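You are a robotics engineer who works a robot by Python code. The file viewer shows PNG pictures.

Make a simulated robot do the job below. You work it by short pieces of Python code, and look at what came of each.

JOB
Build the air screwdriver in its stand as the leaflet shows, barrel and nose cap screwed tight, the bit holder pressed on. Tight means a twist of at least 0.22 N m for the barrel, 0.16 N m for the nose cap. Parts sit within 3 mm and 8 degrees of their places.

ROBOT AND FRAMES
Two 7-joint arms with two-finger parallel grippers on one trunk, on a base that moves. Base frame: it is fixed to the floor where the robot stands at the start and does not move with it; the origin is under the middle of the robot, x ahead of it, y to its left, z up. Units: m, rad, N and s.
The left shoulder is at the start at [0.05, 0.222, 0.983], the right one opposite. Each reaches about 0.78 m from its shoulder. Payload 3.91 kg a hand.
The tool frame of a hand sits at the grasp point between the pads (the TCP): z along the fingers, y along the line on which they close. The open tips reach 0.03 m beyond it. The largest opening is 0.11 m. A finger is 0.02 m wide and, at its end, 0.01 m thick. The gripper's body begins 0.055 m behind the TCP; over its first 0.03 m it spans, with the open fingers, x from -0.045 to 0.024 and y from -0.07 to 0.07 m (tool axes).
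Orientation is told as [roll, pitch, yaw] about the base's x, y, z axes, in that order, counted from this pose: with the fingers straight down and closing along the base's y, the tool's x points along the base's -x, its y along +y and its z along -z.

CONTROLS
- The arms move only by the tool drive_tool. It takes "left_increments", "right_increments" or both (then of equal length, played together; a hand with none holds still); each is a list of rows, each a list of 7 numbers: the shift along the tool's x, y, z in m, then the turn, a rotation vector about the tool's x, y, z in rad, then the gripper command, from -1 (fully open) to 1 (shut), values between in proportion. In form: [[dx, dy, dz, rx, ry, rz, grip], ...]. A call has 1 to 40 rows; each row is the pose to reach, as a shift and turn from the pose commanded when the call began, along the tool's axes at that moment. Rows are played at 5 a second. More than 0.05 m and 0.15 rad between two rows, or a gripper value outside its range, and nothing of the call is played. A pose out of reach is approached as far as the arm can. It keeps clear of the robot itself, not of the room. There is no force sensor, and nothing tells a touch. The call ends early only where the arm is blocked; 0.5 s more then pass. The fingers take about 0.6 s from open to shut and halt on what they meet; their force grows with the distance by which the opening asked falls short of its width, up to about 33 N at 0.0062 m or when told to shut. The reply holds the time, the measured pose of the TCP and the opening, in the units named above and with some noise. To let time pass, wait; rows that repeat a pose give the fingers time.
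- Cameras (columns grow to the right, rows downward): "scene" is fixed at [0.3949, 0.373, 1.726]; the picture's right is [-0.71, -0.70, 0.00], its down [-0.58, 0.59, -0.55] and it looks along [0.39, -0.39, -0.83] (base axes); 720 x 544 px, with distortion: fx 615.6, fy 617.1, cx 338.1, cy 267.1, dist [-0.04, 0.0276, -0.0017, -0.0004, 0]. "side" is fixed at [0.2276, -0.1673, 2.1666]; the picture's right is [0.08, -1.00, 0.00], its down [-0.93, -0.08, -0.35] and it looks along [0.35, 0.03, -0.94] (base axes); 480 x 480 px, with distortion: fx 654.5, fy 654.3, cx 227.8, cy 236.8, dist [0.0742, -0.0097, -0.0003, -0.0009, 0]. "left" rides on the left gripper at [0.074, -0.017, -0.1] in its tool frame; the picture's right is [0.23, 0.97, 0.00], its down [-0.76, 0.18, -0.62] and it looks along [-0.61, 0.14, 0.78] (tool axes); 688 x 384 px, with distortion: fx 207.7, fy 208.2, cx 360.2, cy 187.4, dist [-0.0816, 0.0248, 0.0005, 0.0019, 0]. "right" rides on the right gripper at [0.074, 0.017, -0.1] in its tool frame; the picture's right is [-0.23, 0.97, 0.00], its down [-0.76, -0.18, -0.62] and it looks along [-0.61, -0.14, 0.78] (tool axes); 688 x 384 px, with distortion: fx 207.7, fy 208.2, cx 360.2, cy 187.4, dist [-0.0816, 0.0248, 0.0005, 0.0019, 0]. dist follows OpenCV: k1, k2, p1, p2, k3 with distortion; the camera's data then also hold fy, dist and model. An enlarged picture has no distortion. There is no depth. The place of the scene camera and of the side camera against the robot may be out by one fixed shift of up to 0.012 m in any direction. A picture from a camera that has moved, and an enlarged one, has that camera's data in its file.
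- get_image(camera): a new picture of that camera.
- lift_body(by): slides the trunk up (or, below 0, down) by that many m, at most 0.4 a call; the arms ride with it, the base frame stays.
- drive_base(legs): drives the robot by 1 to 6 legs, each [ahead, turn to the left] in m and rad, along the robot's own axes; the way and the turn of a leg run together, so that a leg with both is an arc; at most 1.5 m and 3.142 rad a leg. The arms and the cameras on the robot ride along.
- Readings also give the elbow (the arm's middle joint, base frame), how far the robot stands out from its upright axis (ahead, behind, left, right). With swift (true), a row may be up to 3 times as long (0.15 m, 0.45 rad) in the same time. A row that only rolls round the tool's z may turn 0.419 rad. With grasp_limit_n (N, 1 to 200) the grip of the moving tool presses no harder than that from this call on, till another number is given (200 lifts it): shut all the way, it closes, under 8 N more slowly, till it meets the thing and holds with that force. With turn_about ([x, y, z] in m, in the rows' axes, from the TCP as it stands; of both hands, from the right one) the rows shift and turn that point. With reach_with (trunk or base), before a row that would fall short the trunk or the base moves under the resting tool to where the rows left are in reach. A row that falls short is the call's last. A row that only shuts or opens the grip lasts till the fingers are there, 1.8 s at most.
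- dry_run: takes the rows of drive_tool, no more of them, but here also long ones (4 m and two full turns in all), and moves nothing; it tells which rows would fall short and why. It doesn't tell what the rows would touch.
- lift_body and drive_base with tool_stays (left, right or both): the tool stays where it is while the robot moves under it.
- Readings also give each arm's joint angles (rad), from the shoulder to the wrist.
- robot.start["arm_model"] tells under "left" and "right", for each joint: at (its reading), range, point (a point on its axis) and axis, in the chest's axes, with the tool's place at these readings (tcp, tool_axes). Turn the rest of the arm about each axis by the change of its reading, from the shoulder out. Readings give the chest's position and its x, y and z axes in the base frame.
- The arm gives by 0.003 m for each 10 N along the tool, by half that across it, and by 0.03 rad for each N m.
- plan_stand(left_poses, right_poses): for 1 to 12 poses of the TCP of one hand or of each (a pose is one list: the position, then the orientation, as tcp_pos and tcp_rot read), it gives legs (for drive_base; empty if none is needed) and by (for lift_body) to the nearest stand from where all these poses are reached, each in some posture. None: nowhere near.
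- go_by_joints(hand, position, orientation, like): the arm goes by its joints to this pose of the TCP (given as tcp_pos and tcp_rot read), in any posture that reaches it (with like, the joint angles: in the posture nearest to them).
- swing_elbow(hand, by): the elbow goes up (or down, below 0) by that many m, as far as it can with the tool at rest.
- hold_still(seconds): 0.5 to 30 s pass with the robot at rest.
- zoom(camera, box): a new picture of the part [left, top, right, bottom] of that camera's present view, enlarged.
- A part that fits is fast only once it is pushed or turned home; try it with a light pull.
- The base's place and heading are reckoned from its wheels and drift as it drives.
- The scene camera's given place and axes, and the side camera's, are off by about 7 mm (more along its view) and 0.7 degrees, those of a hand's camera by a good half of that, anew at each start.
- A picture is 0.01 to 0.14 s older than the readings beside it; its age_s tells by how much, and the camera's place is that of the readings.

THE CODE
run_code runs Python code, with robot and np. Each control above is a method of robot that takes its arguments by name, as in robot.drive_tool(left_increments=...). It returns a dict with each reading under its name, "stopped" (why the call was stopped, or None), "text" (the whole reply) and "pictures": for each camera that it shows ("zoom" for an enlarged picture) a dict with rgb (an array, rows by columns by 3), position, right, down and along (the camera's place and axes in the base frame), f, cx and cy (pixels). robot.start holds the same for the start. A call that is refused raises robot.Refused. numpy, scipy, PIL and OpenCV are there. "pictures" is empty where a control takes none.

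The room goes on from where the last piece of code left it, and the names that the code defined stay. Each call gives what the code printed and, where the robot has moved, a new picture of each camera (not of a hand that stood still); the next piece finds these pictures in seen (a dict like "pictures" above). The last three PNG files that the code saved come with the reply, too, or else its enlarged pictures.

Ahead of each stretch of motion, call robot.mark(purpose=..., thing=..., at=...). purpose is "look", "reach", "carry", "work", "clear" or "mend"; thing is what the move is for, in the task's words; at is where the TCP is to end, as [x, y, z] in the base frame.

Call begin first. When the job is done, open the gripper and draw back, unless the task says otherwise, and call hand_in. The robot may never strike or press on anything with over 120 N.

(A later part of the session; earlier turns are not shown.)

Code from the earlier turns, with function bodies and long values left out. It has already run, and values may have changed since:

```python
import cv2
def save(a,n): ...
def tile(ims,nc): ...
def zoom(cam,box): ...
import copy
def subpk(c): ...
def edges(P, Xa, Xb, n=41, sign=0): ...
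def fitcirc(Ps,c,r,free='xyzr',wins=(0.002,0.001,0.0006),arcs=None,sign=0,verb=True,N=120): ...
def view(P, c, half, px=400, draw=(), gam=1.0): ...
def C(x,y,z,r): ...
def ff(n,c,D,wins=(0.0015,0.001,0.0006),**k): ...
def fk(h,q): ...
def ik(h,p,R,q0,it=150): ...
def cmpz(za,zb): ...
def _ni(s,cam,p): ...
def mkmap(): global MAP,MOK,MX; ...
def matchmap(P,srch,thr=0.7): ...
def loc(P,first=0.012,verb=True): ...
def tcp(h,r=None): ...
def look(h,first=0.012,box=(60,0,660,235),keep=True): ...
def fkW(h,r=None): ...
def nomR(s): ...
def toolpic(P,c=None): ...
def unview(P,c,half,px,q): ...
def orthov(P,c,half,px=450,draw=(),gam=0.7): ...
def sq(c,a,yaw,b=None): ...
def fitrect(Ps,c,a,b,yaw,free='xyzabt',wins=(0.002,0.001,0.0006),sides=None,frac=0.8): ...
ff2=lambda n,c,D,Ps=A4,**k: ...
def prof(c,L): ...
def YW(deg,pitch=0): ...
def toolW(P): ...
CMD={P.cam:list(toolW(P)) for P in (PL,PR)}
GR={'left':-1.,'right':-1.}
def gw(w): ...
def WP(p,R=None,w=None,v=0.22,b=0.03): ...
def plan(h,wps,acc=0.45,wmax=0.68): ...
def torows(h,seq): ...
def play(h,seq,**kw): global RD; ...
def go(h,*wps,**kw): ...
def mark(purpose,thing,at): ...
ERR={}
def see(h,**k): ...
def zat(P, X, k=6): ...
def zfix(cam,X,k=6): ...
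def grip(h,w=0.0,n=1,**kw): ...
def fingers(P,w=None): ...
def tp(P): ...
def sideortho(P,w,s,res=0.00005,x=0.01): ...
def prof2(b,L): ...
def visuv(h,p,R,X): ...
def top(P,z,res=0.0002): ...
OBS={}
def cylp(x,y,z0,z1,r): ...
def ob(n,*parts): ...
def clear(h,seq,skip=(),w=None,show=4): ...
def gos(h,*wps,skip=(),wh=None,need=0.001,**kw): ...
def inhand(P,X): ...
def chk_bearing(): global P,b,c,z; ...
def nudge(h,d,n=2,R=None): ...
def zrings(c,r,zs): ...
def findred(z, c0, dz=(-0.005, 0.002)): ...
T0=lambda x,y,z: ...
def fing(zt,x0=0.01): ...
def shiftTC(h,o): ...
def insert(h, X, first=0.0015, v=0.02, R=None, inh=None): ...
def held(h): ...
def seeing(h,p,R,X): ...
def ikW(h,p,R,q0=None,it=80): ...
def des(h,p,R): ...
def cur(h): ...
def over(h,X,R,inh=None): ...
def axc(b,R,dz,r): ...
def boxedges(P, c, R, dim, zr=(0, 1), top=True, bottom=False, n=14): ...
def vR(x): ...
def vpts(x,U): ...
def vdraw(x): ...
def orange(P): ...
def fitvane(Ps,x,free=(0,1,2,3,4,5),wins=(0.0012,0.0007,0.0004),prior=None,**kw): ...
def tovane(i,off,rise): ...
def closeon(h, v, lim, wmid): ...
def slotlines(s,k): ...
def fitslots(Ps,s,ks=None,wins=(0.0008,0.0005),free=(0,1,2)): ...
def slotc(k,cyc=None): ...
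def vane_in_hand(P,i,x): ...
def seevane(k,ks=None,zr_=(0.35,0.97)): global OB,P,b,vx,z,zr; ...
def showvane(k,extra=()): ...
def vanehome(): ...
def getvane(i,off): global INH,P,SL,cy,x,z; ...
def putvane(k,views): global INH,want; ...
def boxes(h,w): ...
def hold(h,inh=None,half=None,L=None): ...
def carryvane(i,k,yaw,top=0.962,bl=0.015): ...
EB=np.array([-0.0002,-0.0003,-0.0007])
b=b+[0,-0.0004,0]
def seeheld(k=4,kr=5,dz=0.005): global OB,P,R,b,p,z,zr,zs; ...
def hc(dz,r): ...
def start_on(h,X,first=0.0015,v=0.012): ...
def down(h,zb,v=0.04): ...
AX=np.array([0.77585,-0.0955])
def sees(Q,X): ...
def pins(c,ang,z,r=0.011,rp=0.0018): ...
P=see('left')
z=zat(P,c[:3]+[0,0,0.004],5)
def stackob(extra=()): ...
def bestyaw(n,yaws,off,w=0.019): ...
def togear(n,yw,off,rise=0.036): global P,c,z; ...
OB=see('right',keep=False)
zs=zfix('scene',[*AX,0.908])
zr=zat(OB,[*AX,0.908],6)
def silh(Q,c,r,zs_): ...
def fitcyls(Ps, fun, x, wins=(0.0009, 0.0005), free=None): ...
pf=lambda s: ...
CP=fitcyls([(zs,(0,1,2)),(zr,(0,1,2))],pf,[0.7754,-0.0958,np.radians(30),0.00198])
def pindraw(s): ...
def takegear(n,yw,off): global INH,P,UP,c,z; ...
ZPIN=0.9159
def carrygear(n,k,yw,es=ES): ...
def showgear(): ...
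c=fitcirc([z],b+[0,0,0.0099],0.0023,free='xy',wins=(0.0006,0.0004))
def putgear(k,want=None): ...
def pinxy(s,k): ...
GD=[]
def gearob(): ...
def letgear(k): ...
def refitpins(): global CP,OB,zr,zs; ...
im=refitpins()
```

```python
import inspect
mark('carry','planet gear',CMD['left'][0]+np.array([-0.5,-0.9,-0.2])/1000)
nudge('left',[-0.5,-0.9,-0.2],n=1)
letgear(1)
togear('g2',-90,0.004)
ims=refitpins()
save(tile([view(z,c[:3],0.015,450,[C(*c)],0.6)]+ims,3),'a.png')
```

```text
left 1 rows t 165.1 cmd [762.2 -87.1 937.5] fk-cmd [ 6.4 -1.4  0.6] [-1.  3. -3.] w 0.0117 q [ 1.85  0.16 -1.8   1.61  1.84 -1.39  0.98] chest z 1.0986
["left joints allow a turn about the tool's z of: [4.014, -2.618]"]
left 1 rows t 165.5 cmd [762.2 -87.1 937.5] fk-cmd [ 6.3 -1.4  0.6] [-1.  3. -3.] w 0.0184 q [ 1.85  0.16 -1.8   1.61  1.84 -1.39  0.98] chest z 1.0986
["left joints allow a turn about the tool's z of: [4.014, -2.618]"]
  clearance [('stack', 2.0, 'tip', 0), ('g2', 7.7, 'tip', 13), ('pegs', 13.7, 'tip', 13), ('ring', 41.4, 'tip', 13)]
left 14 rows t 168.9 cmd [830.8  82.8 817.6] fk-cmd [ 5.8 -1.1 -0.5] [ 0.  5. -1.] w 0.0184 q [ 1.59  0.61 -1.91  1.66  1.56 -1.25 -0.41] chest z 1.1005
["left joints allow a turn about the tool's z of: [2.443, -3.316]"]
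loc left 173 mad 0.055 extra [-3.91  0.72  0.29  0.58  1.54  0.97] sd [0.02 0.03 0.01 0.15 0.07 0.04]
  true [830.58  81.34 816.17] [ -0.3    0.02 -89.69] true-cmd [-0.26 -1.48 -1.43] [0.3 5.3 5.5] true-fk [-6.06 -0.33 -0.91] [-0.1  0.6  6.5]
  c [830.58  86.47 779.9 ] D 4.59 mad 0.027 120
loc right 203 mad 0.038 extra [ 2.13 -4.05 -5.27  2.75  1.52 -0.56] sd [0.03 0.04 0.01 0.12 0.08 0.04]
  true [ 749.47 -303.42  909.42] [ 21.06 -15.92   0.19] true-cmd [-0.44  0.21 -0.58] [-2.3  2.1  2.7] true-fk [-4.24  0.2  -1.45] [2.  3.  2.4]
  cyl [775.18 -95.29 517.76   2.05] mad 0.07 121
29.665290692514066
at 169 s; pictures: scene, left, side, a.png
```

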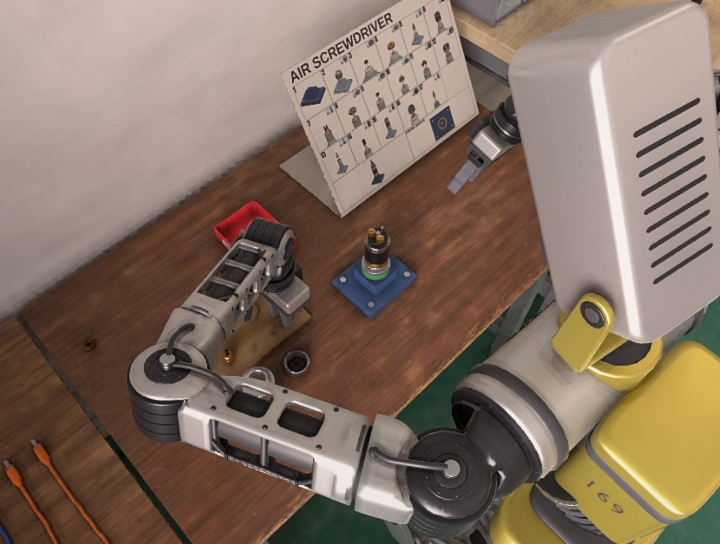

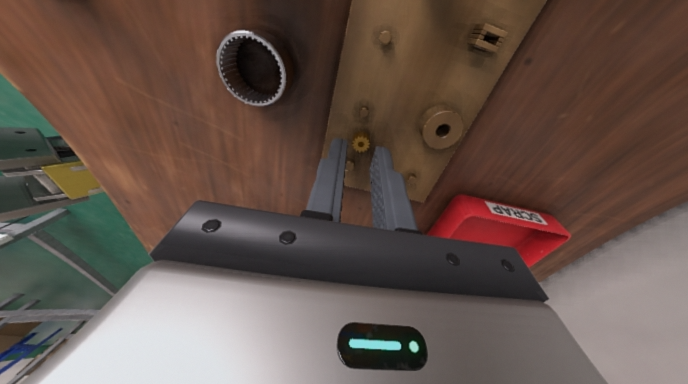

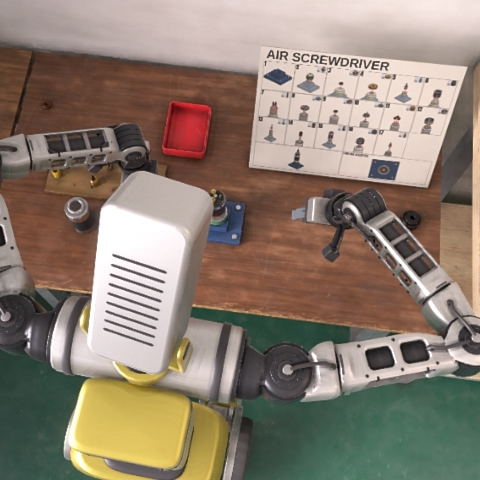

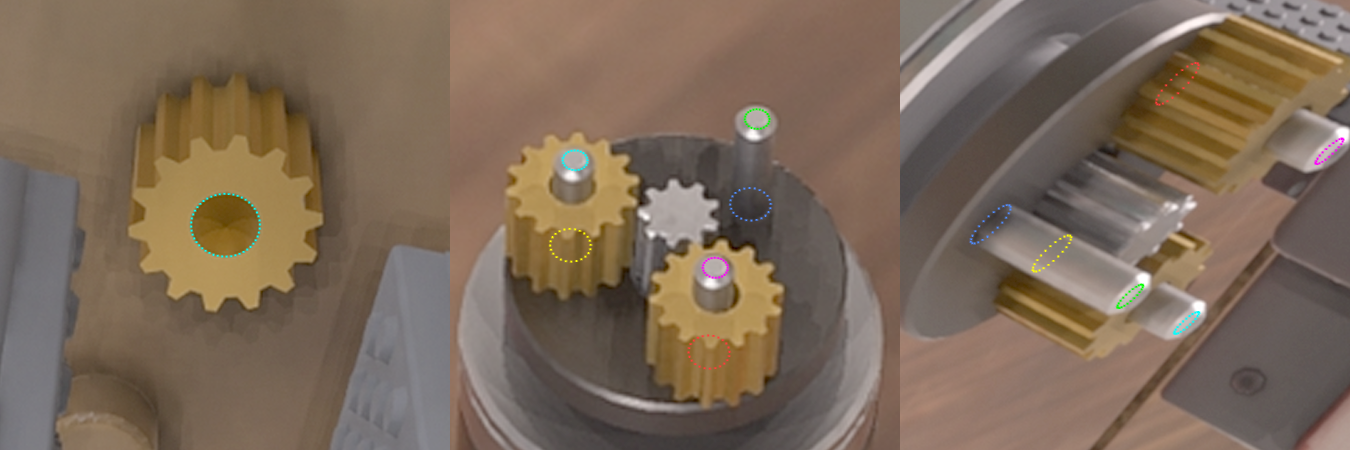

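```python
RING1=zat(P,[0.7546,0.119,0.775],4)
takegear('g2',-90,0.004)
RING2=zat(P,[0.7546,0.119,0.775],4)
carrygear('g2',2,np.degrees(CP[2])-120)
showgear()
```

```text
clearance [('pegs', 7.4, 'tip', 1), ('ring', 40.3, 'tip', 1), ('barrel', 42.2, 'cam', 1), ('bin', 67.5, 'body', 1)]
left 2 rows t 169.6 cmd [830.8  84.  805.8] fk-cmd [ 7.3 -1.2  0.4] [-0.  3.  2.] w 0.0184 q [ 1.57  0.6  -1.91  1.65  1.54 -1.23 -0.42] chest z 1.1005
["left joints allow a turn about the tool's z of: [2.443, -3.316]"]
left 1 rows t 170.5 cmd [830.8  84.  805.8] fk-cmd [ 7.3 -1.2  0.4] [-0.  3. -5.] w 0.0116 q [ 1.57  0.6  -1.91  1.65  1.54 -1.23 -0.42] chest z 1.1005
["left joints allow a turn about the tool's z of: [2.443, -3.316]"]
loc left 147 mad 0.063 extra [-3.89 -0.38 -0.61  1.05  4.39 -0.93] sd [0.03 0.04 0.01 0.2  0.09 0.05]
  true [831.53  82.67 804.84] [ -0.26   0.06 -90.02] true-cmd [ 0.69 -1.28 -0.99] [ 1.1  4.5 -0.4] true-fk [-6.57 -0.09 -1.38] [1.6 1.  5. ]
  c [831.38  86.51 779.9 ] D 4.6 mad 0.028 120
  in hand [ 3.8   0.01 34.84]
  clearance [('stack', 3.9, 'held', 10), ('pegs', 6.9, 'tip', 0), ('ring', 44.0, 'tip', 0), ('barrel', 44.0, 'cam', 0)]
left 11 rows t 173.2 cmd [ 775.  -108.6  954.7] fk-cmd [ 6.1 -0.8 -0.1] [1. 5. 3.] w 0.0116 q [ 1.83  0.09 -1.73  1.47  1.85 -1.47 -0.12] chest z 1.0968
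["left joints allow a turn about the tool's z of: [2.793, -3.665]"]
loc left 81 mad 0.028 extra [-2.16 -0.88  0.19  1.75  0.96 -4.05] sd [0.03 0.06 0.02 0.19 0.08 0.05]
  true [ 775.75 -109.25  953.07] [ -0.31   0.05 -89.94] true-cmd [ 0.76 -0.66 -1.67] [1.  5.4 6.9] true-fk [-5.38  0.12 -1.54] [0.  0.3 3.4]
  held point [ 775.56 -105.42  918.24]
loc right 204 mad 0.043 extra [ 2.16 -4.16 -5.19  2.68  1.44 -0.65] sd [0.03 0.04 0.01 0.13 0.09 0.05]
  true [ 749.58 -303.36  909.62] [ 21.05 -15.94   0.2 ] true-cmd [-0.32  0.28 -0.38] [-2.6  1.9  2.7] true-fk [-3.4   0.67 -0.53] [1.2 0.5 3.4]
at 173 s; pictures: scene, left, side, a.png
```

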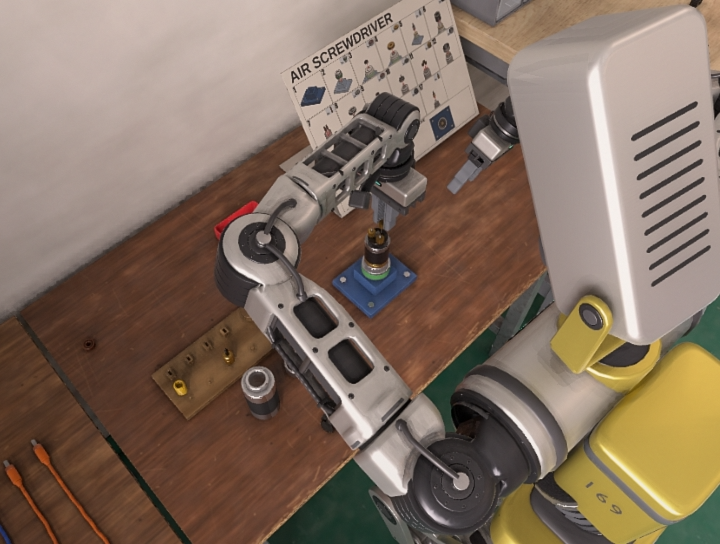

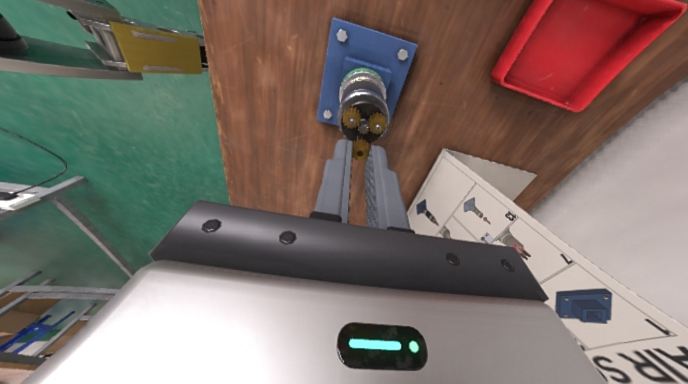

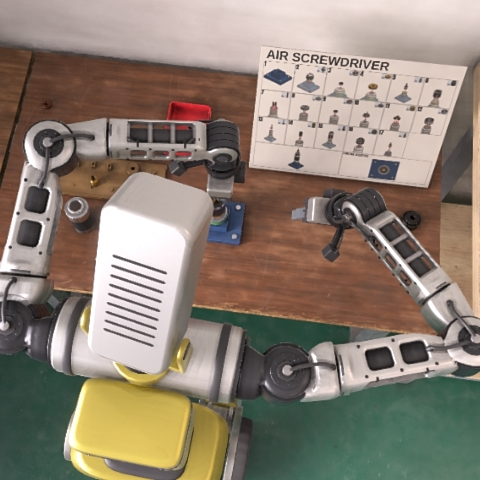

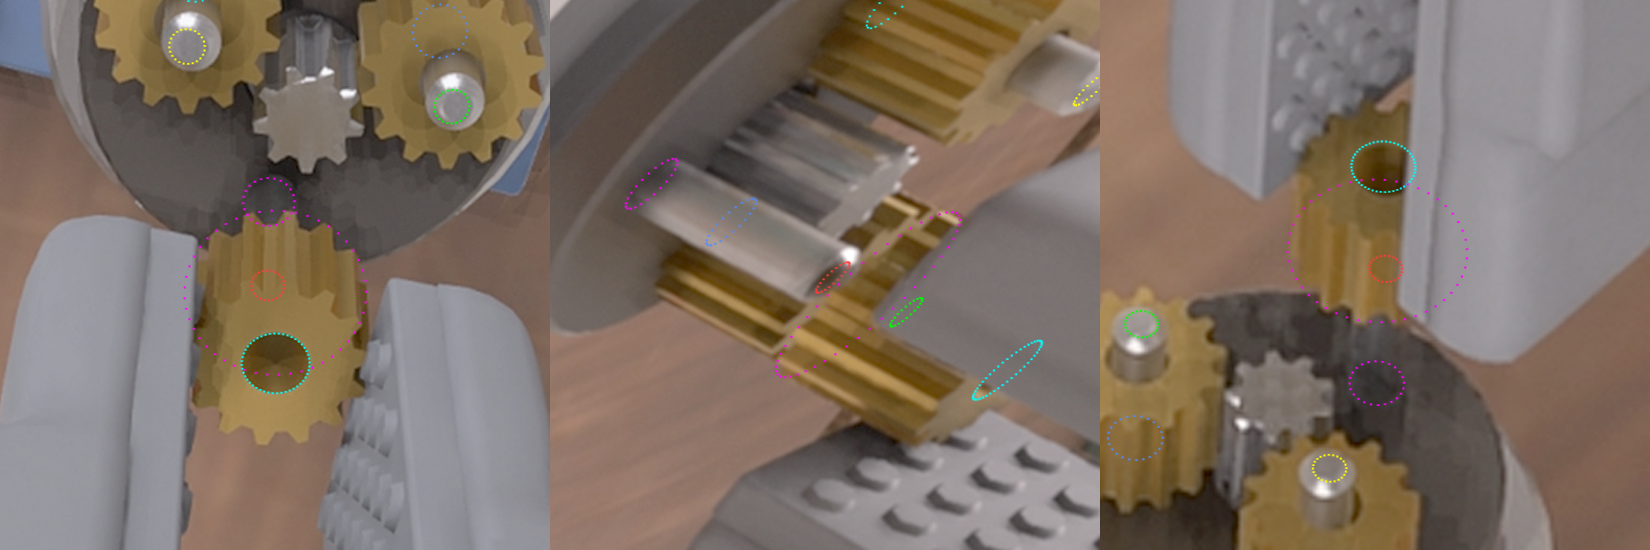

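```python
print(putgear(2))
```

```text
left 3 rows t 174.0 cmd [ 774.5 -109.2  949.4] fk-cmd [ 5.5 -1.2 -0.4] [2. 5. 0.] w 0.0116 q [ 1.82  0.08 -1.74  1.48  1.84 -1.46 -0.12] chest z 1.0968
["left joints allow a turn about the tool's z of: [2.793, -3.665]"]
loc left 70 mad 0.023 extra [-2.6   0.74 -0.45  1.73  1.03 -1.05] sd [0.03 0.05 0.02 0.15 0.07 0.04]
  true [ 774.97 -110.23  948.2 ] [ -0.28   0.05 -90.01] true-cmd [ 0.42 -1.06 -1.2 ] [0.9 5.  5.7] true-fk [-5.13  0.12 -0.76] [-0.6  0.3  5.4]
  held point [ 774.8  -106.4   913.37]
  held back by 0.47
left 3 rows t 175.1 cmd [ 774.5 -109.2  938.1] fk-cmd [ 5.9 -0.9 -0. ] [ 2.  3. -0.] w 0.0116 q [ 1.8   0.08 -1.75  1.48  1.82 -1.44 -0.12] chest z 1.0968
["left joints allow a turn about the tool's z of: [2.793, -3.665]"]
loc left 75 mad 0.029 extra [-2.4   0.84 -0.94  1.08  2.49 -3.09] sd [0.03 0.06 0.02 0.18 0.08 0.04]
  true [ 775.03 -110.11  937.19] [ -0.25   0.02 -90.03] true-cmd [ 0.49 -0.95 -0.95] [0.4 4.4 5.3] true-fk [-5.38 -0.02 -0.9 ] [-1.1  1.1  5.3]
  held point [ 774.88 -106.3   902.35]
loc right 205 mad 0.042 extra [ 2.06 -4.08 -5.29  2.58  1.6  -0.55] sd [0.03 0.04 0.01 0.13 0.09 0.05]
  true [ 749.45 -303.49  909.61] [ 21.06 -15.94   0.19] true-cmd [-0.45  0.14 -0.39] [-2.4  1.7  2.6] true-fk [-3.43  0.63 -0.55] [1.4 0.4 3.3]
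True
at 175 s; pictures: scene, left, side, a.png
```

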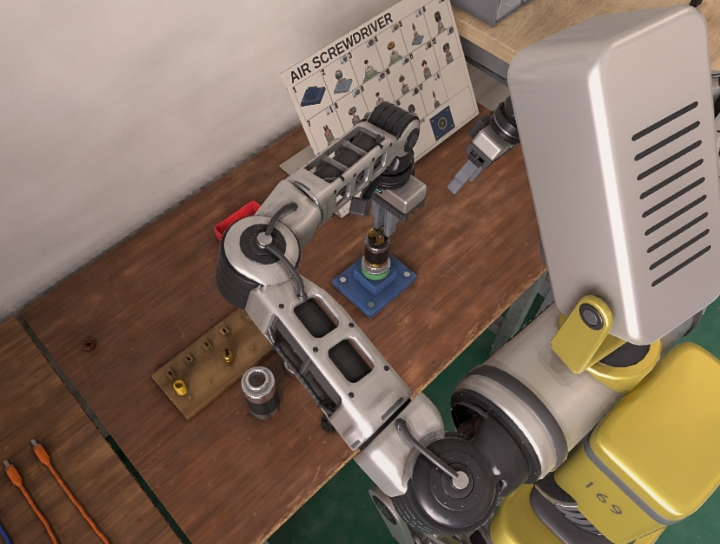

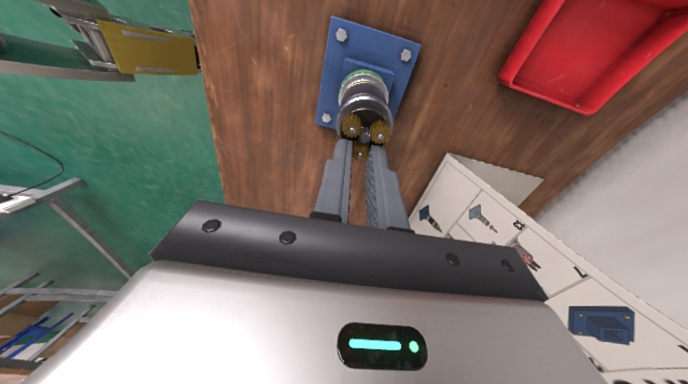

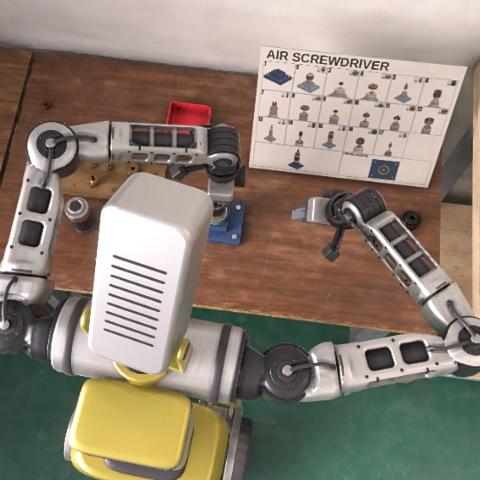

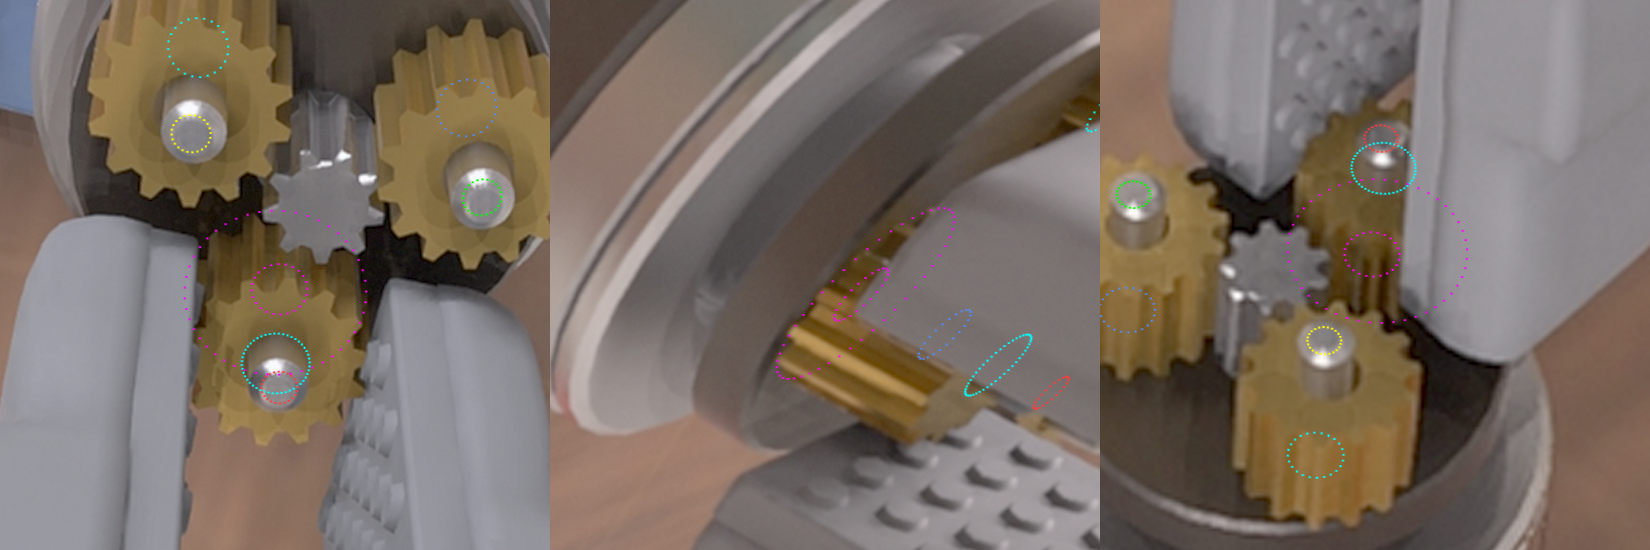

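```python
ims=[]
for bx in ([248,118,328,178],[318,122,398,182],[365,125,445,185]):
    Q=zoom('side',bx); ims.append(cv2.resize(Q.rgb,(800,int(800*Q.rgb.shape[0]/Q.rgb.shape[1])),interpolation=cv2.INTER_CUBIC))
    print(Q.rgb.shape)
save(np.hstack(ims[:2]),'b.png')
rc=fitcirc([RING1,RING2],[0.7546,0.119,0.7795],0.021,free='xyzr',wins=(0.001,0.0006,0.0004),arcs='far')
save(tile([view(Q,rc[:3]-[0,0,0.006],0.033,700,[C(*rc),C(rc[0],rc[1],0.76,rc[3])],0.6) for Q in (RING1,RING2)],2),'a.png')
```

```text
(480, 480, 3)
(480, 480, 3)
(480, 480, 3)
  c [754.78 119.05 780.15] D 40.09 mad 0.036 240
at 175 s; pictures: b.png, a.png
```

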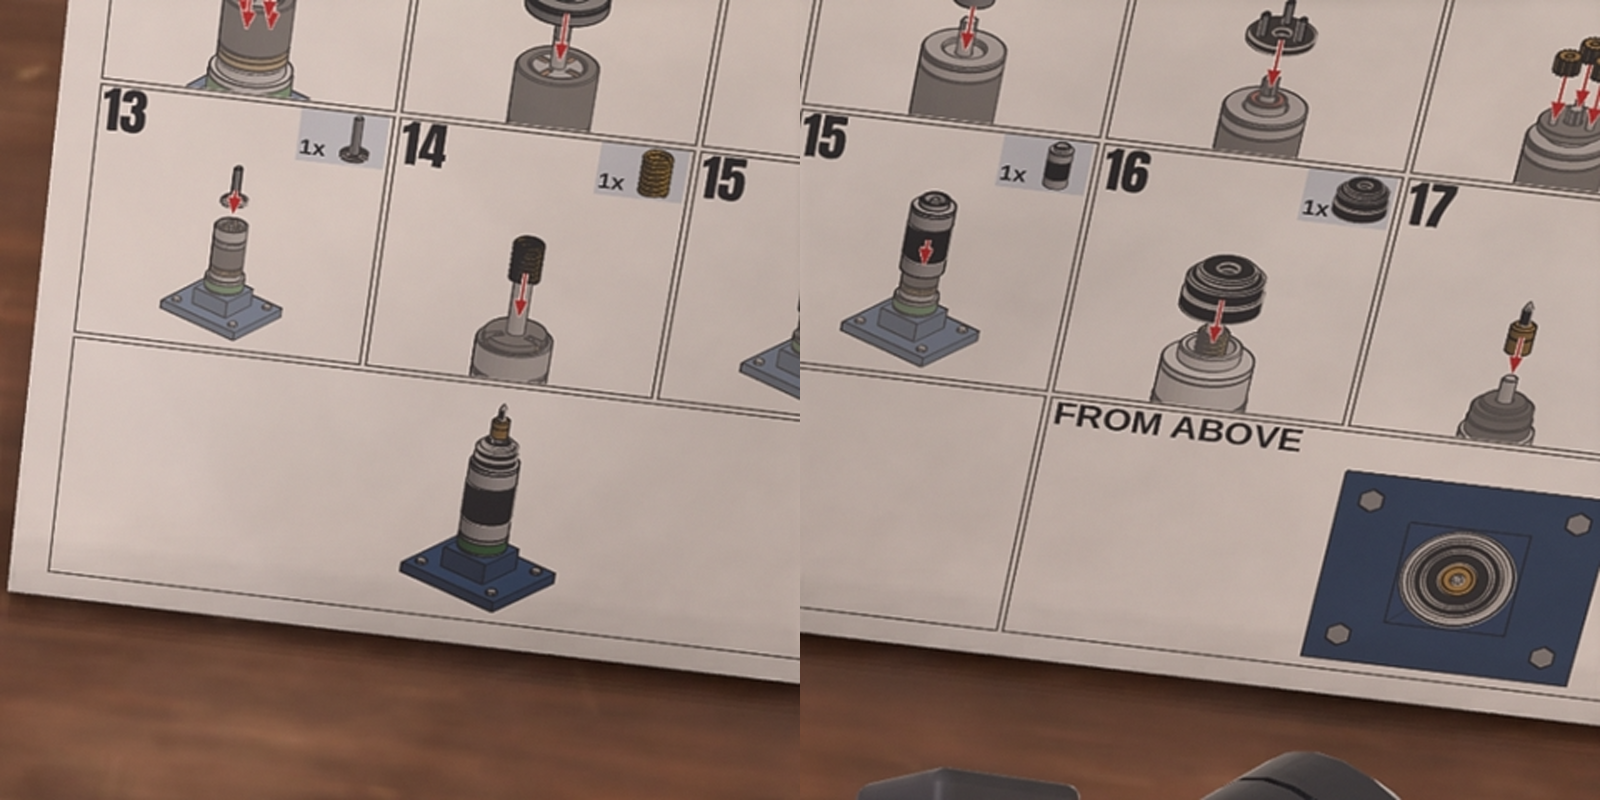

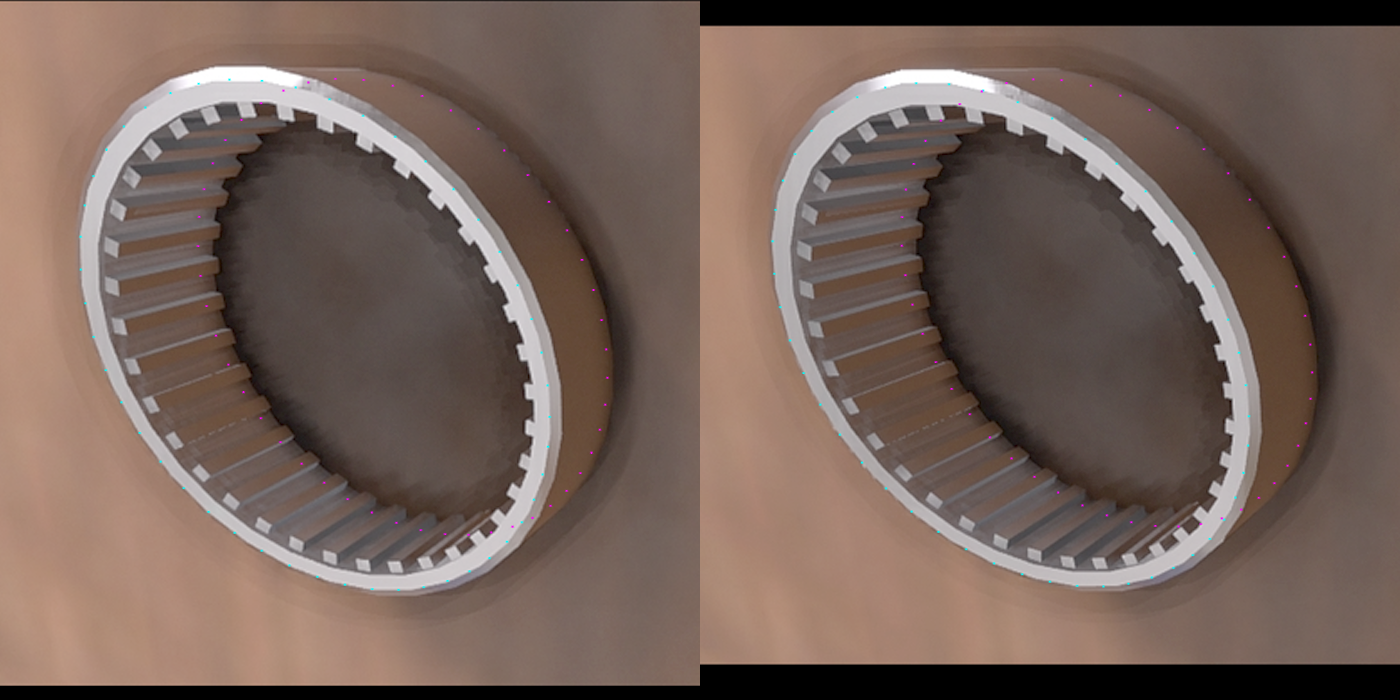

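```python
sv=copy.deepcopy(CMD['left']),GR['left']
for yw in (-120,-105,-90,-75,-60,-45,-30):
    R=YW(yw);p=np.array([rc[0],rc[1],0.768+0.03]);CMD['left']=[p+[0,0,0.02],R];GR['left']=gw(0.056)
    print(yw,end='');clear('left',[(p,R,gw(0.056))],skip=['ring'],show=3);print('     ',np.round(ikW('left',p,R)[0],2))
CMD['left'],GR['left']=sv
```

```text
-120  clearance [('barrel', 12.0, 'cam', 0), ('pegs', 31.2, 'tip', 0), ('spindle', 46.2, 'body', 0)]
      [ 1.42  0.84 -1.78  2.02  1.34 -1.33 -0.78]
-105  clearance [('barrel', 12.0, 'cam', 0), ('pegs', 31.4, 'tip', 0), ('spindle', 49.1, 'body', 0)]
      [ 1.43  0.84 -1.78  2.02  1.34 -1.33 -0.52]
-90  clearance [('barrel', 12.0, 'cam', 0), ('pegs', 31.2, 'tip', 0), ('spindle', 46.4, 'body', 0)]
      [ 1.43  0.84 -1.78  2.02  1.34 -1.33 -0.25]
-75  clearance [('barrel', 12.0, 'cam', 0), ('pegs', 31.5, 'tip', 0), ('spindle', 49.0, 'body', 0)]
      [ 1.43  0.84 -1.78  2.02  1.34 -1.33  0.01]
-60  clearance [('barrel', 15.3, 'cam', 0), ('pegs', 37.2, 'tip', 0), ('bit', 52.8, 'body', 0)]
      [ 1.43  0.84 -1.79  2.02  1.34 -1.33  0.27]
-45  clearance [('barrel', 16.7, 'body2', 0), ('pegs', 39.2, 'tip', 0), ('bit', 53.9, 'body', 0)]
      [ 1.44  0.84 -1.79  2.02  1.35 -1.32  0.53]
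-30  clearance [('barrel', 6.0, 'body', 0), ('pegs', 43.5, 'tip', 0), ('bit', 49.5, 'body', 0)]
      [ 1.44  0.84 -1.79  2.02  1.35 -1.32  0.8 ]
at 175 s; pictures: none, as the robot has not moved
```

```python
letgear(2)
R=YW(-50);tgt=np.array([rc[0],rc[1],0.780+0.006+0.03])-EB;c0=CMD['left'][0]
mark('reach','ring gear',tgt-[0,0,0.016])
gos('left',WP([c0[0],c0[1],0.966],v=0.18,b=0.012),WP([tgt[0],tgt[1]-0.01,0.93],R,0.054,b=0.06),WP(tgt,v=0.18),need=0.0005)
P=see('left');z=zat(P,rc[:3],4)
c=fitcirc([z],[rc[0],rc[1],0.780],0.02005,free='xy',wins=(0.0007,0.0005,0.0004),arcs='far')
ims=refitpins()
save(tile([view(z,c[:3],0.035,450,[C(*c)]+fingers(P),0.6)]+ims,3),'a.png')
```

```text
left 1 rows t 175.6 cmd [ 774.5 -109.2  938.1] fk-cmd [ 5.7 -0.9 -0.8] [ 2.  5. -0.] w 0.0187 q [ 1.8   0.08 -1.75  1.48  1.82 -1.44 -0.12] chest z 1.0968
["left joints allow a turn about the tool's z of: [2.793, -3.665]"]
  clearance [('stack', 2.5, 'tip', 0), ('ring', 8.3, 'tip', 10), ('barrel', 25.9, 'body', 10), ('pegs', 41.1, 'tip', 10)]
left 11 rows t 178.3 cmd [755.  119.4 816.7] fk-cmd [ 6.7  0.7 -0.5] [ 1.  5. -4.] w 0.0536 q [ 1.67  0.8  -2.02  2.03  1.47 -1.21  0.45] chest z 1.098
["left joints allow a turn about the tool's z of: [3.316, -2.443]"]
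loc left 143 mad 0.074 extra [-1.67 -3.74 -2.46 -0.7   2.01 -0.9 ] sd [0.04 0.07 0.02 0.37 0.11 0.07]
  true [754.89 119.02 815.2 ] [ -0.31   0.28 -50.01] true-cmd [-0.09 -0.33 -1.5 ] [ 0.4  7.3 -0.2] true-fk [-6.82 -1.04 -0.99] [-0.7  2.2  4. ]
  c [754.72 118.89 780.  ] D 40.1 mad 0.052 120
loc right 205 mad 0.04 extra [ 2.15 -4.07 -5.31  2.67  1.52 -0.61] sd [0.03 0.04 0.01 0.12 0.08 0.05]
  true [ 749.46 -303.43  909.67] [ 21.05 -15.95   0.19] true-cmd [-0.44  0.2  -0.33] [-2.5  1.7  2.6] true-fk [-3.86  0.98 -0.57] [0.6 2.2 5.7]
  cyl [775.04 -95.66 504.43   2.05] mad 0.078 121
28.90165129634367
at 178 s; pictures: scene, left, side, a.png
```

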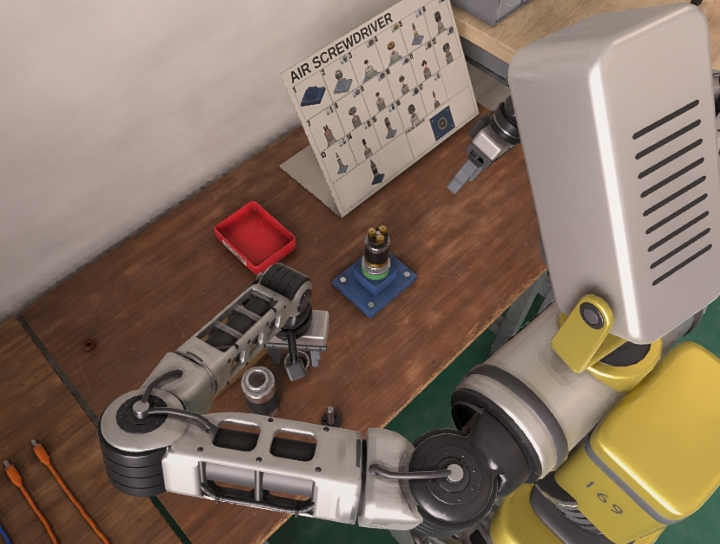

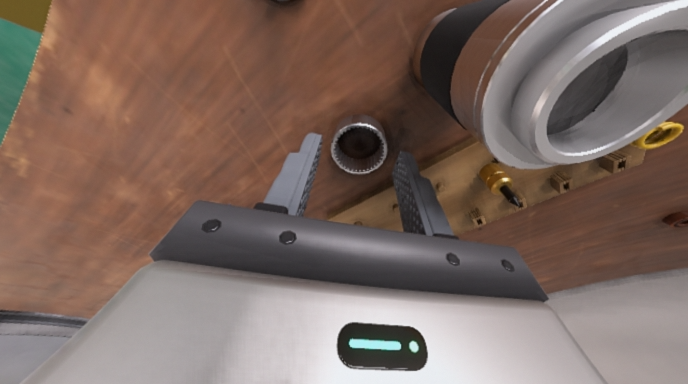

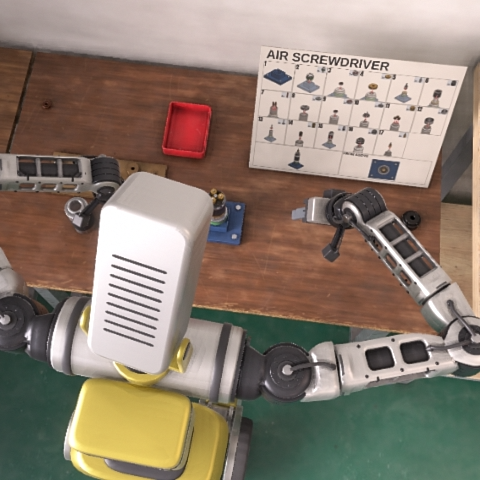

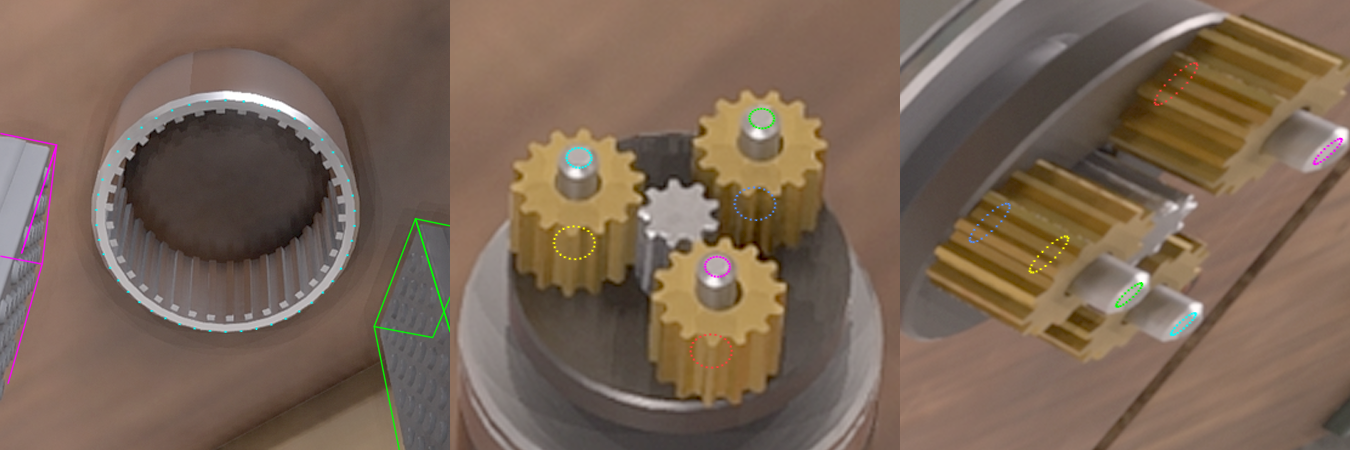

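```python
VB=[zat(P,[0.7392,0.203,0.86],2.2)];VBIT=[zat(P,[0.8415,0.193,0.795],6)];VSPR=[zat(P,[0.8546,0.2838,0.785],6)]
p1,R1=des('left',np.array([c[0],c[1],0.769+0.03]),R)
gos('left',WP(p1,R1,v=0.07),skip=['ring'],need=0.003)
grip('left',0,grasp_limit_n=15)
P=see('left');z=zat(P,c[:3],4)
c=fitcirc([z],c[:3],0.02005,free='xy',wins=(0.0007,0.0005,0.0004),arcs='far');INH=inhand(P,c[:3]-[0,0,0.020]);UP=np.array([0,0,-1.])
VB.append(zat(P,[0.7392,0.203,0.86],2.2));VBIT.append(zat(P,[0.8415,0.193,0.795],6))
save(tile([view(z,c[:3],0.035,550,[C(*c)]+fingers(P),0.6),view(VBIT[0],[0.8415,0.193,0.795],0.03,550,gam=0.6),view(VSPR[0],[0.8546,0.2838,0.785],0.03,550,gam=0.6)],3),'a.png')
```

```text
clearance [('barrel', 21.3, 'body2', 1), ('pegs', 39.7, 'tip', 1), ('bit', 55.8, 'body', 1), ('spindle', 69.1, 'cam', 1)]
left 2 rows t 179.1 cmd [754.8 119.2 800.5] fk-cmd [ 5.3 -1.7 -0.4] [-0.  9. -7.] w 0.0536 q [ 1.64  0.78 -2.05  2.    1.43 -1.16  0.46] chest z 1.1021
["left joints allow a turn about the tool's z of: [3.491, -2.443]"]
left 1 rows t 180.2 cmd [754.8 119.2 800.5] fk-cmd [ 5.3 -1.3 -0.4] [ 2.  9. -5.] w 0.0412 q [ 1.64  0.78 -2.05  2.    1.43 -1.17  0.46] chest z 1.1021
["left joints allow a turn about the tool's z of: [3.491, -2.443]"]
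loc left 107 mad 0.09 extra [-1.8  -3.32 -1.48  1.93  2.14 -2.96] sd [0.06 0.11 0.04 0.58 0.18 0.14]
  true [754.25 118.56 799.38] [ -0.3    0.28 -50.02] true-cmd [-0.56 -0.66 -1.12] [ 0.4  7.2 -0.3] true-fk [-5.84  0.64 -0.73] [-1.4 -1.7  5. ]
  c [754.12 118.47 780.  ] D 40.1 mad 0.043 120
  in hand [-0.17  0.04 39.38]
at 180 s; pictures: scene, left, side, a.png
```

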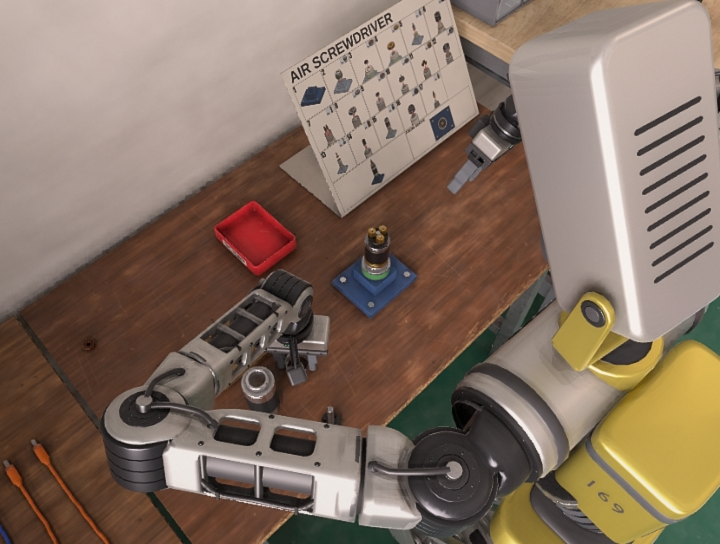

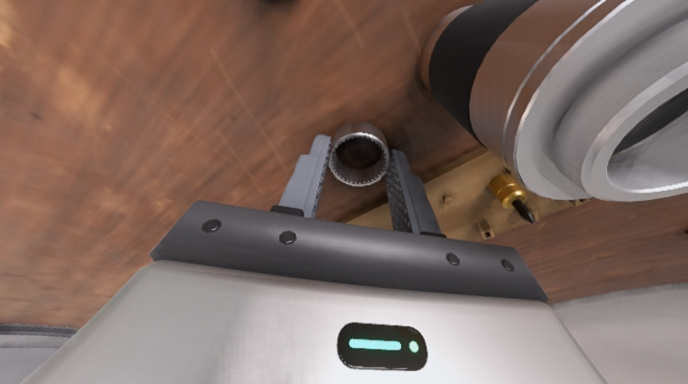

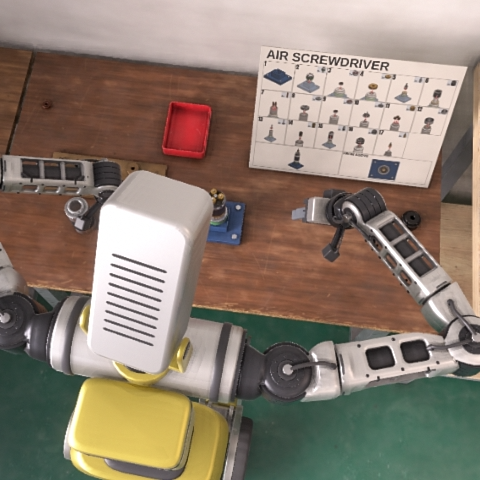

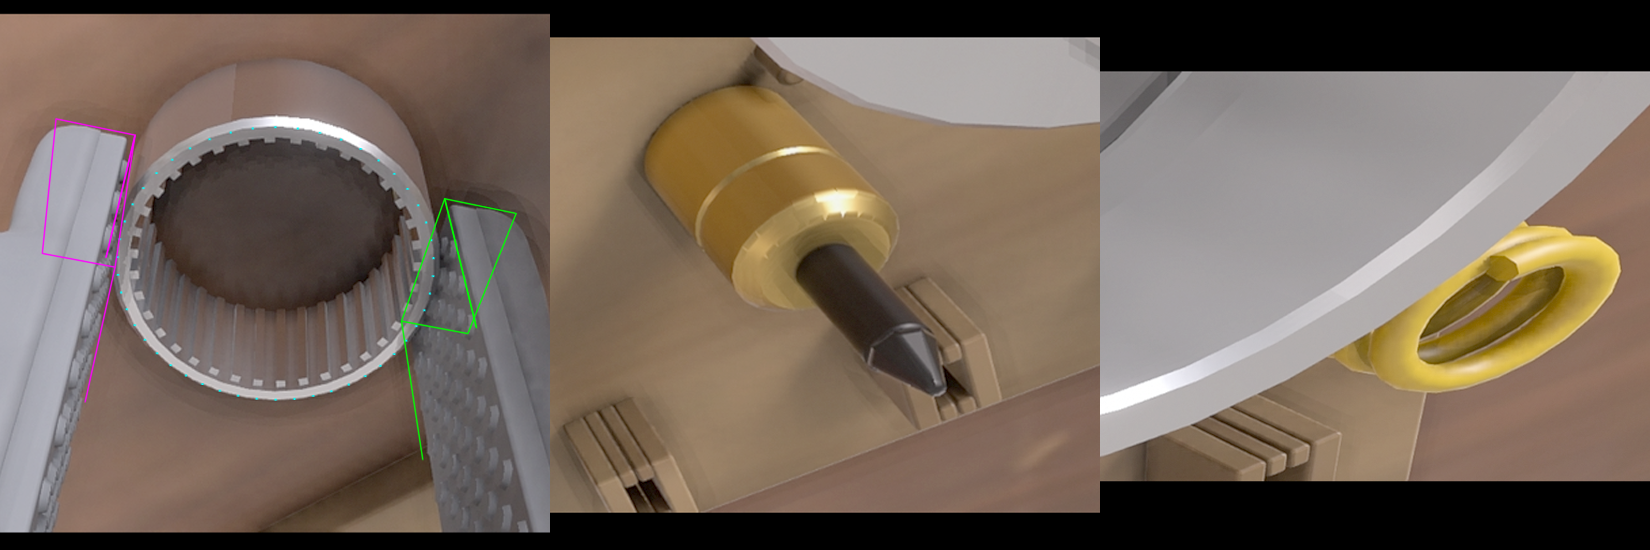

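```python
ERR['left']=(np.array([0.0004,-0.0009,-0.0012]),np.zeros(3))
p1,R1=over('left',[*CP[:2],0.916],YW(-50));c0=CMD['left'][0]
mark('carry','ring gear',p1-[0,0,0.024]);OBS.pop('ring',None);hold('left',INH,(0.021,0.021),0.02)
gos('left',WP(c0+[0,0,0.17],v=0.22,b=0.09),WP(p1+[0,0,0.018],R1,b=0.014),WP(p1,v=0.07),wh=0.042,need=-0.002);hold('left')
seeheld(4,4,dz=0.004)
def showring(): save(tile([view(Q,b+[0,0,0.002],0.033,550,[hc(0.020,0.02005),hc(0,0.021)]+pindraw(CP),0.6) for Q in(z,zr,zs)],3),'a.png')
showring()
```

```text
clearance [('stack', 1.2, 'held', 11), ('barrel', 22.9, 'body2', 0), ('pegs', 40.3, 'held', 0), ('bit', 57.6, 'body', 0)]
left 12 rows t 183.1 cmd [774.5 -94.7 956.6] fk-cmd [ 5.3 -1.1 -0.2] [ 0.  5. -3.] w 0.0411 q [ 1.87  0.13 -1.77  1.52  1.88 -1.43  0.57] chest z 1.0969
["left joints allow a turn about the tool's z of: [3.491, -2.967]"]
loc left 166 mad 0.03 extra [-0.93 -2.36 -1.55  0.32  2.48 -1.06] sd [0.02 0.03 0.01 0.09 0.04 0.02]
  true [774.64 -95.61 955.84] [ -0.28   0.12 -49.93] true-cmd [ 0.15 -0.96 -0.74] [-1.5  5.1  1.2] true-fk [-5.13  0.12 -0.54] [-1.8 -0.3  3.8]
  held point [774.59 -95.77 916.46]
loc right 204 mad 0.042 extra [ 2.11 -4.   -5.24  2.79  1.65 -0.52] sd [0.03 0.04 0.01 0.13 0.09 0.05]
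  true [ 749.54 -303.45  909.66] [ 21.06 -15.94   0.2 ] true-cmd [-0.37  0.18 -0.34] [-2.3  1.8  2.8] true-fk [-3.16  0.77 -0.01] [0.9 0.6 3.7]
at 183 s; pictures: scene, left, side, a.png
```

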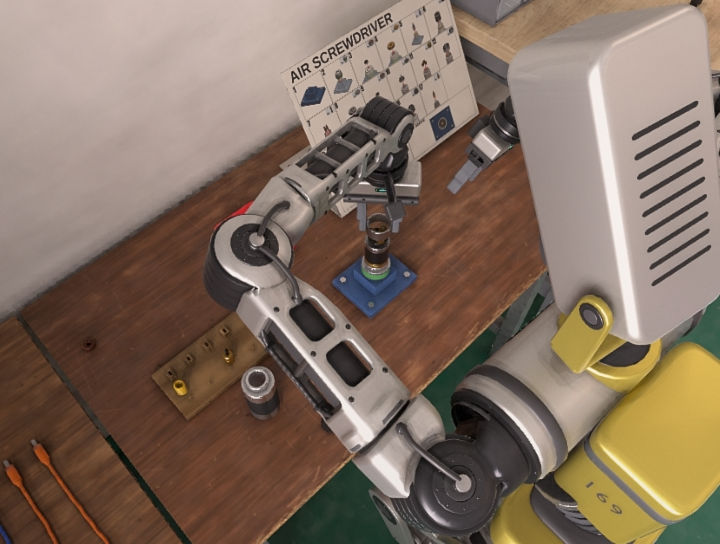

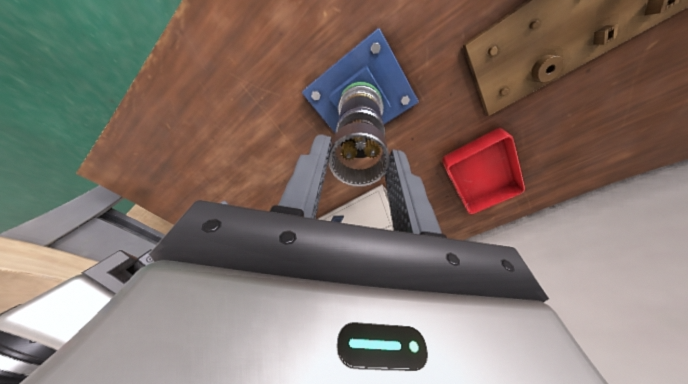

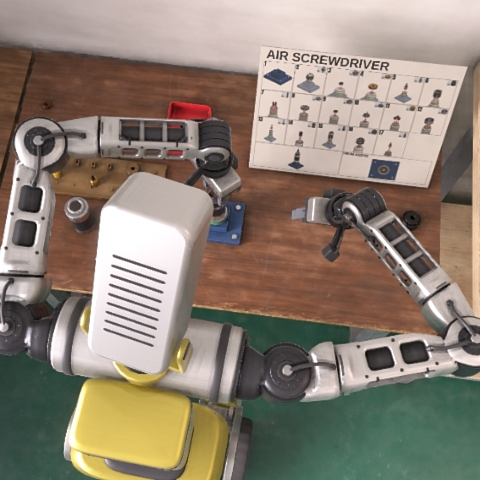

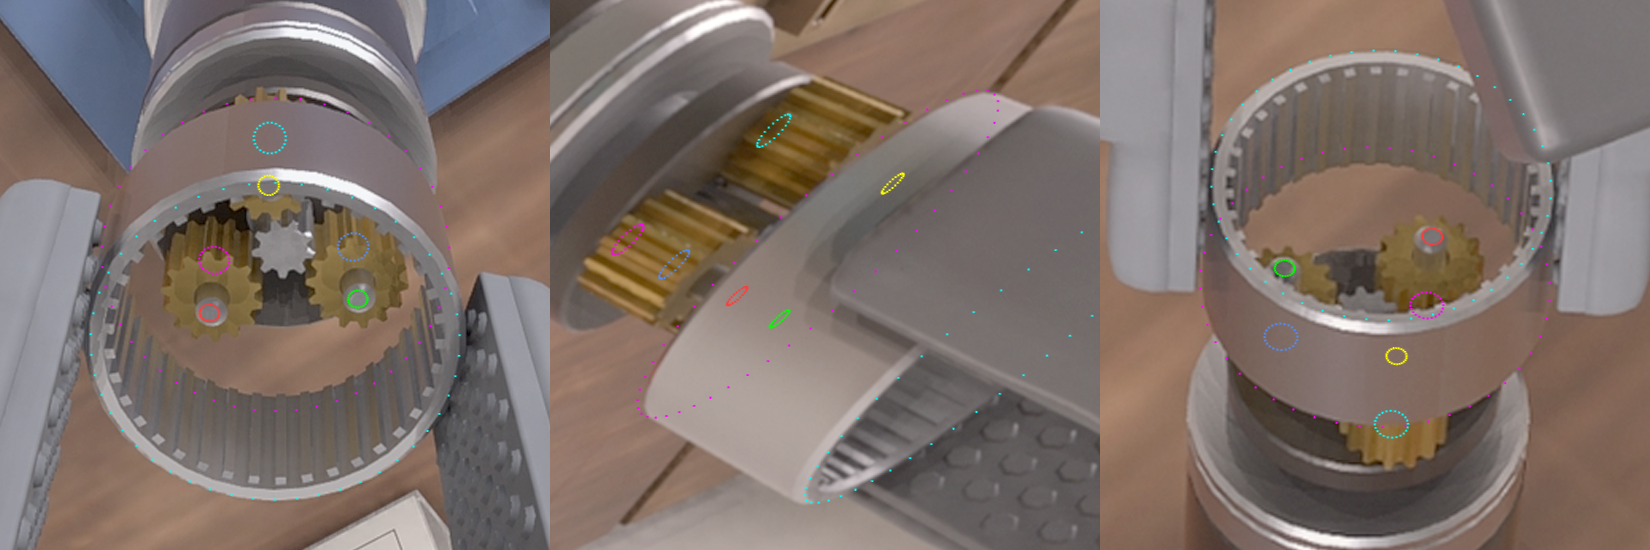

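```python
ok=start_on('left',[0.7753,-0.0956,0.9085],first=0.002,v=0.012)
if ok: down('left',0.8922,v=0.03)
seeheld(4,4,dz=0.008);showring();print(ok)
```

```text
left 4 rows t 184.4 cmd [775.2 -94.5 948.6] fk-cmd [ 5.6 -2.1  0.4] [-2.  5. -3.] w 0.0411 q [ 1.85  0.13 -1.78  1.52  1.87 -1.42  0.57] chest z 1.0968
["left joints allow a turn about the tool's z of: [3.491, -2.967]"]
loc left 172 mad 0.029 extra [ 0.41 -2.52 -0.41  0.57  1.41 -0.31] sd [0.02 0.03 0.01 0.08 0.04 0.02]
  true [775.76 -95.95 947.8 ] [ -0.26   0.17 -49.96] true-cmd [ 0.55 -1.47 -0.83] [-0.7  5.4  0.7] true-fk [-5.05  0.67 -1.24] [0.8 0.6 4.1]
  held point [775.69 -96.08 908.41]
  held back by -0.09
left 4 rows t 185.5 cmd [775.2 -94.5 932.4] fk-cmd [ 5.1 -1.6 -0. ] [-0.  5. -6.] w 0.0411 q [ 1.84  0.12 -1.81  1.53  1.86 -1.38  0.57] chest z 1.0965
["left joints allow a turn about the tool's z of: [3.491, -2.967]"]
loc left 188 mad 0.029 extra [ 0.33 -3.79 -2.05  0.52  2.99 -2.51] sd [0.02 0.03 0.01 0.08 0.03 0.02]
  true [775.33 -95.72 931.52] [ -0.26   0.14 -49.98] true-cmd [ 0.13 -1.24 -0.89] [-1.   5.   0.3] true-fk [-4.93  0.38 -0.86] [-0.7  0.2  5.9]
  held point [775.28 -95.87 892.13]
loc right 203 mad 0.043 extra [ 2.05 -4.05 -5.24  2.57  1.63 -0.6 ] sd [0.03 0.04 0.01 0.13 0.09 0.05]
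  true [ 749.52 -303.5   909.6 ] [ 21.05 -15.95   0.2 ] true-cmd [-0.39  0.13 -0.4 ] [-2.4  1.7  2.7] true-fk [-3.18  0.72  0.34] [0.8 0.5 3.6]
True
at 185 s; pictures: scene, left, side, a.png
```

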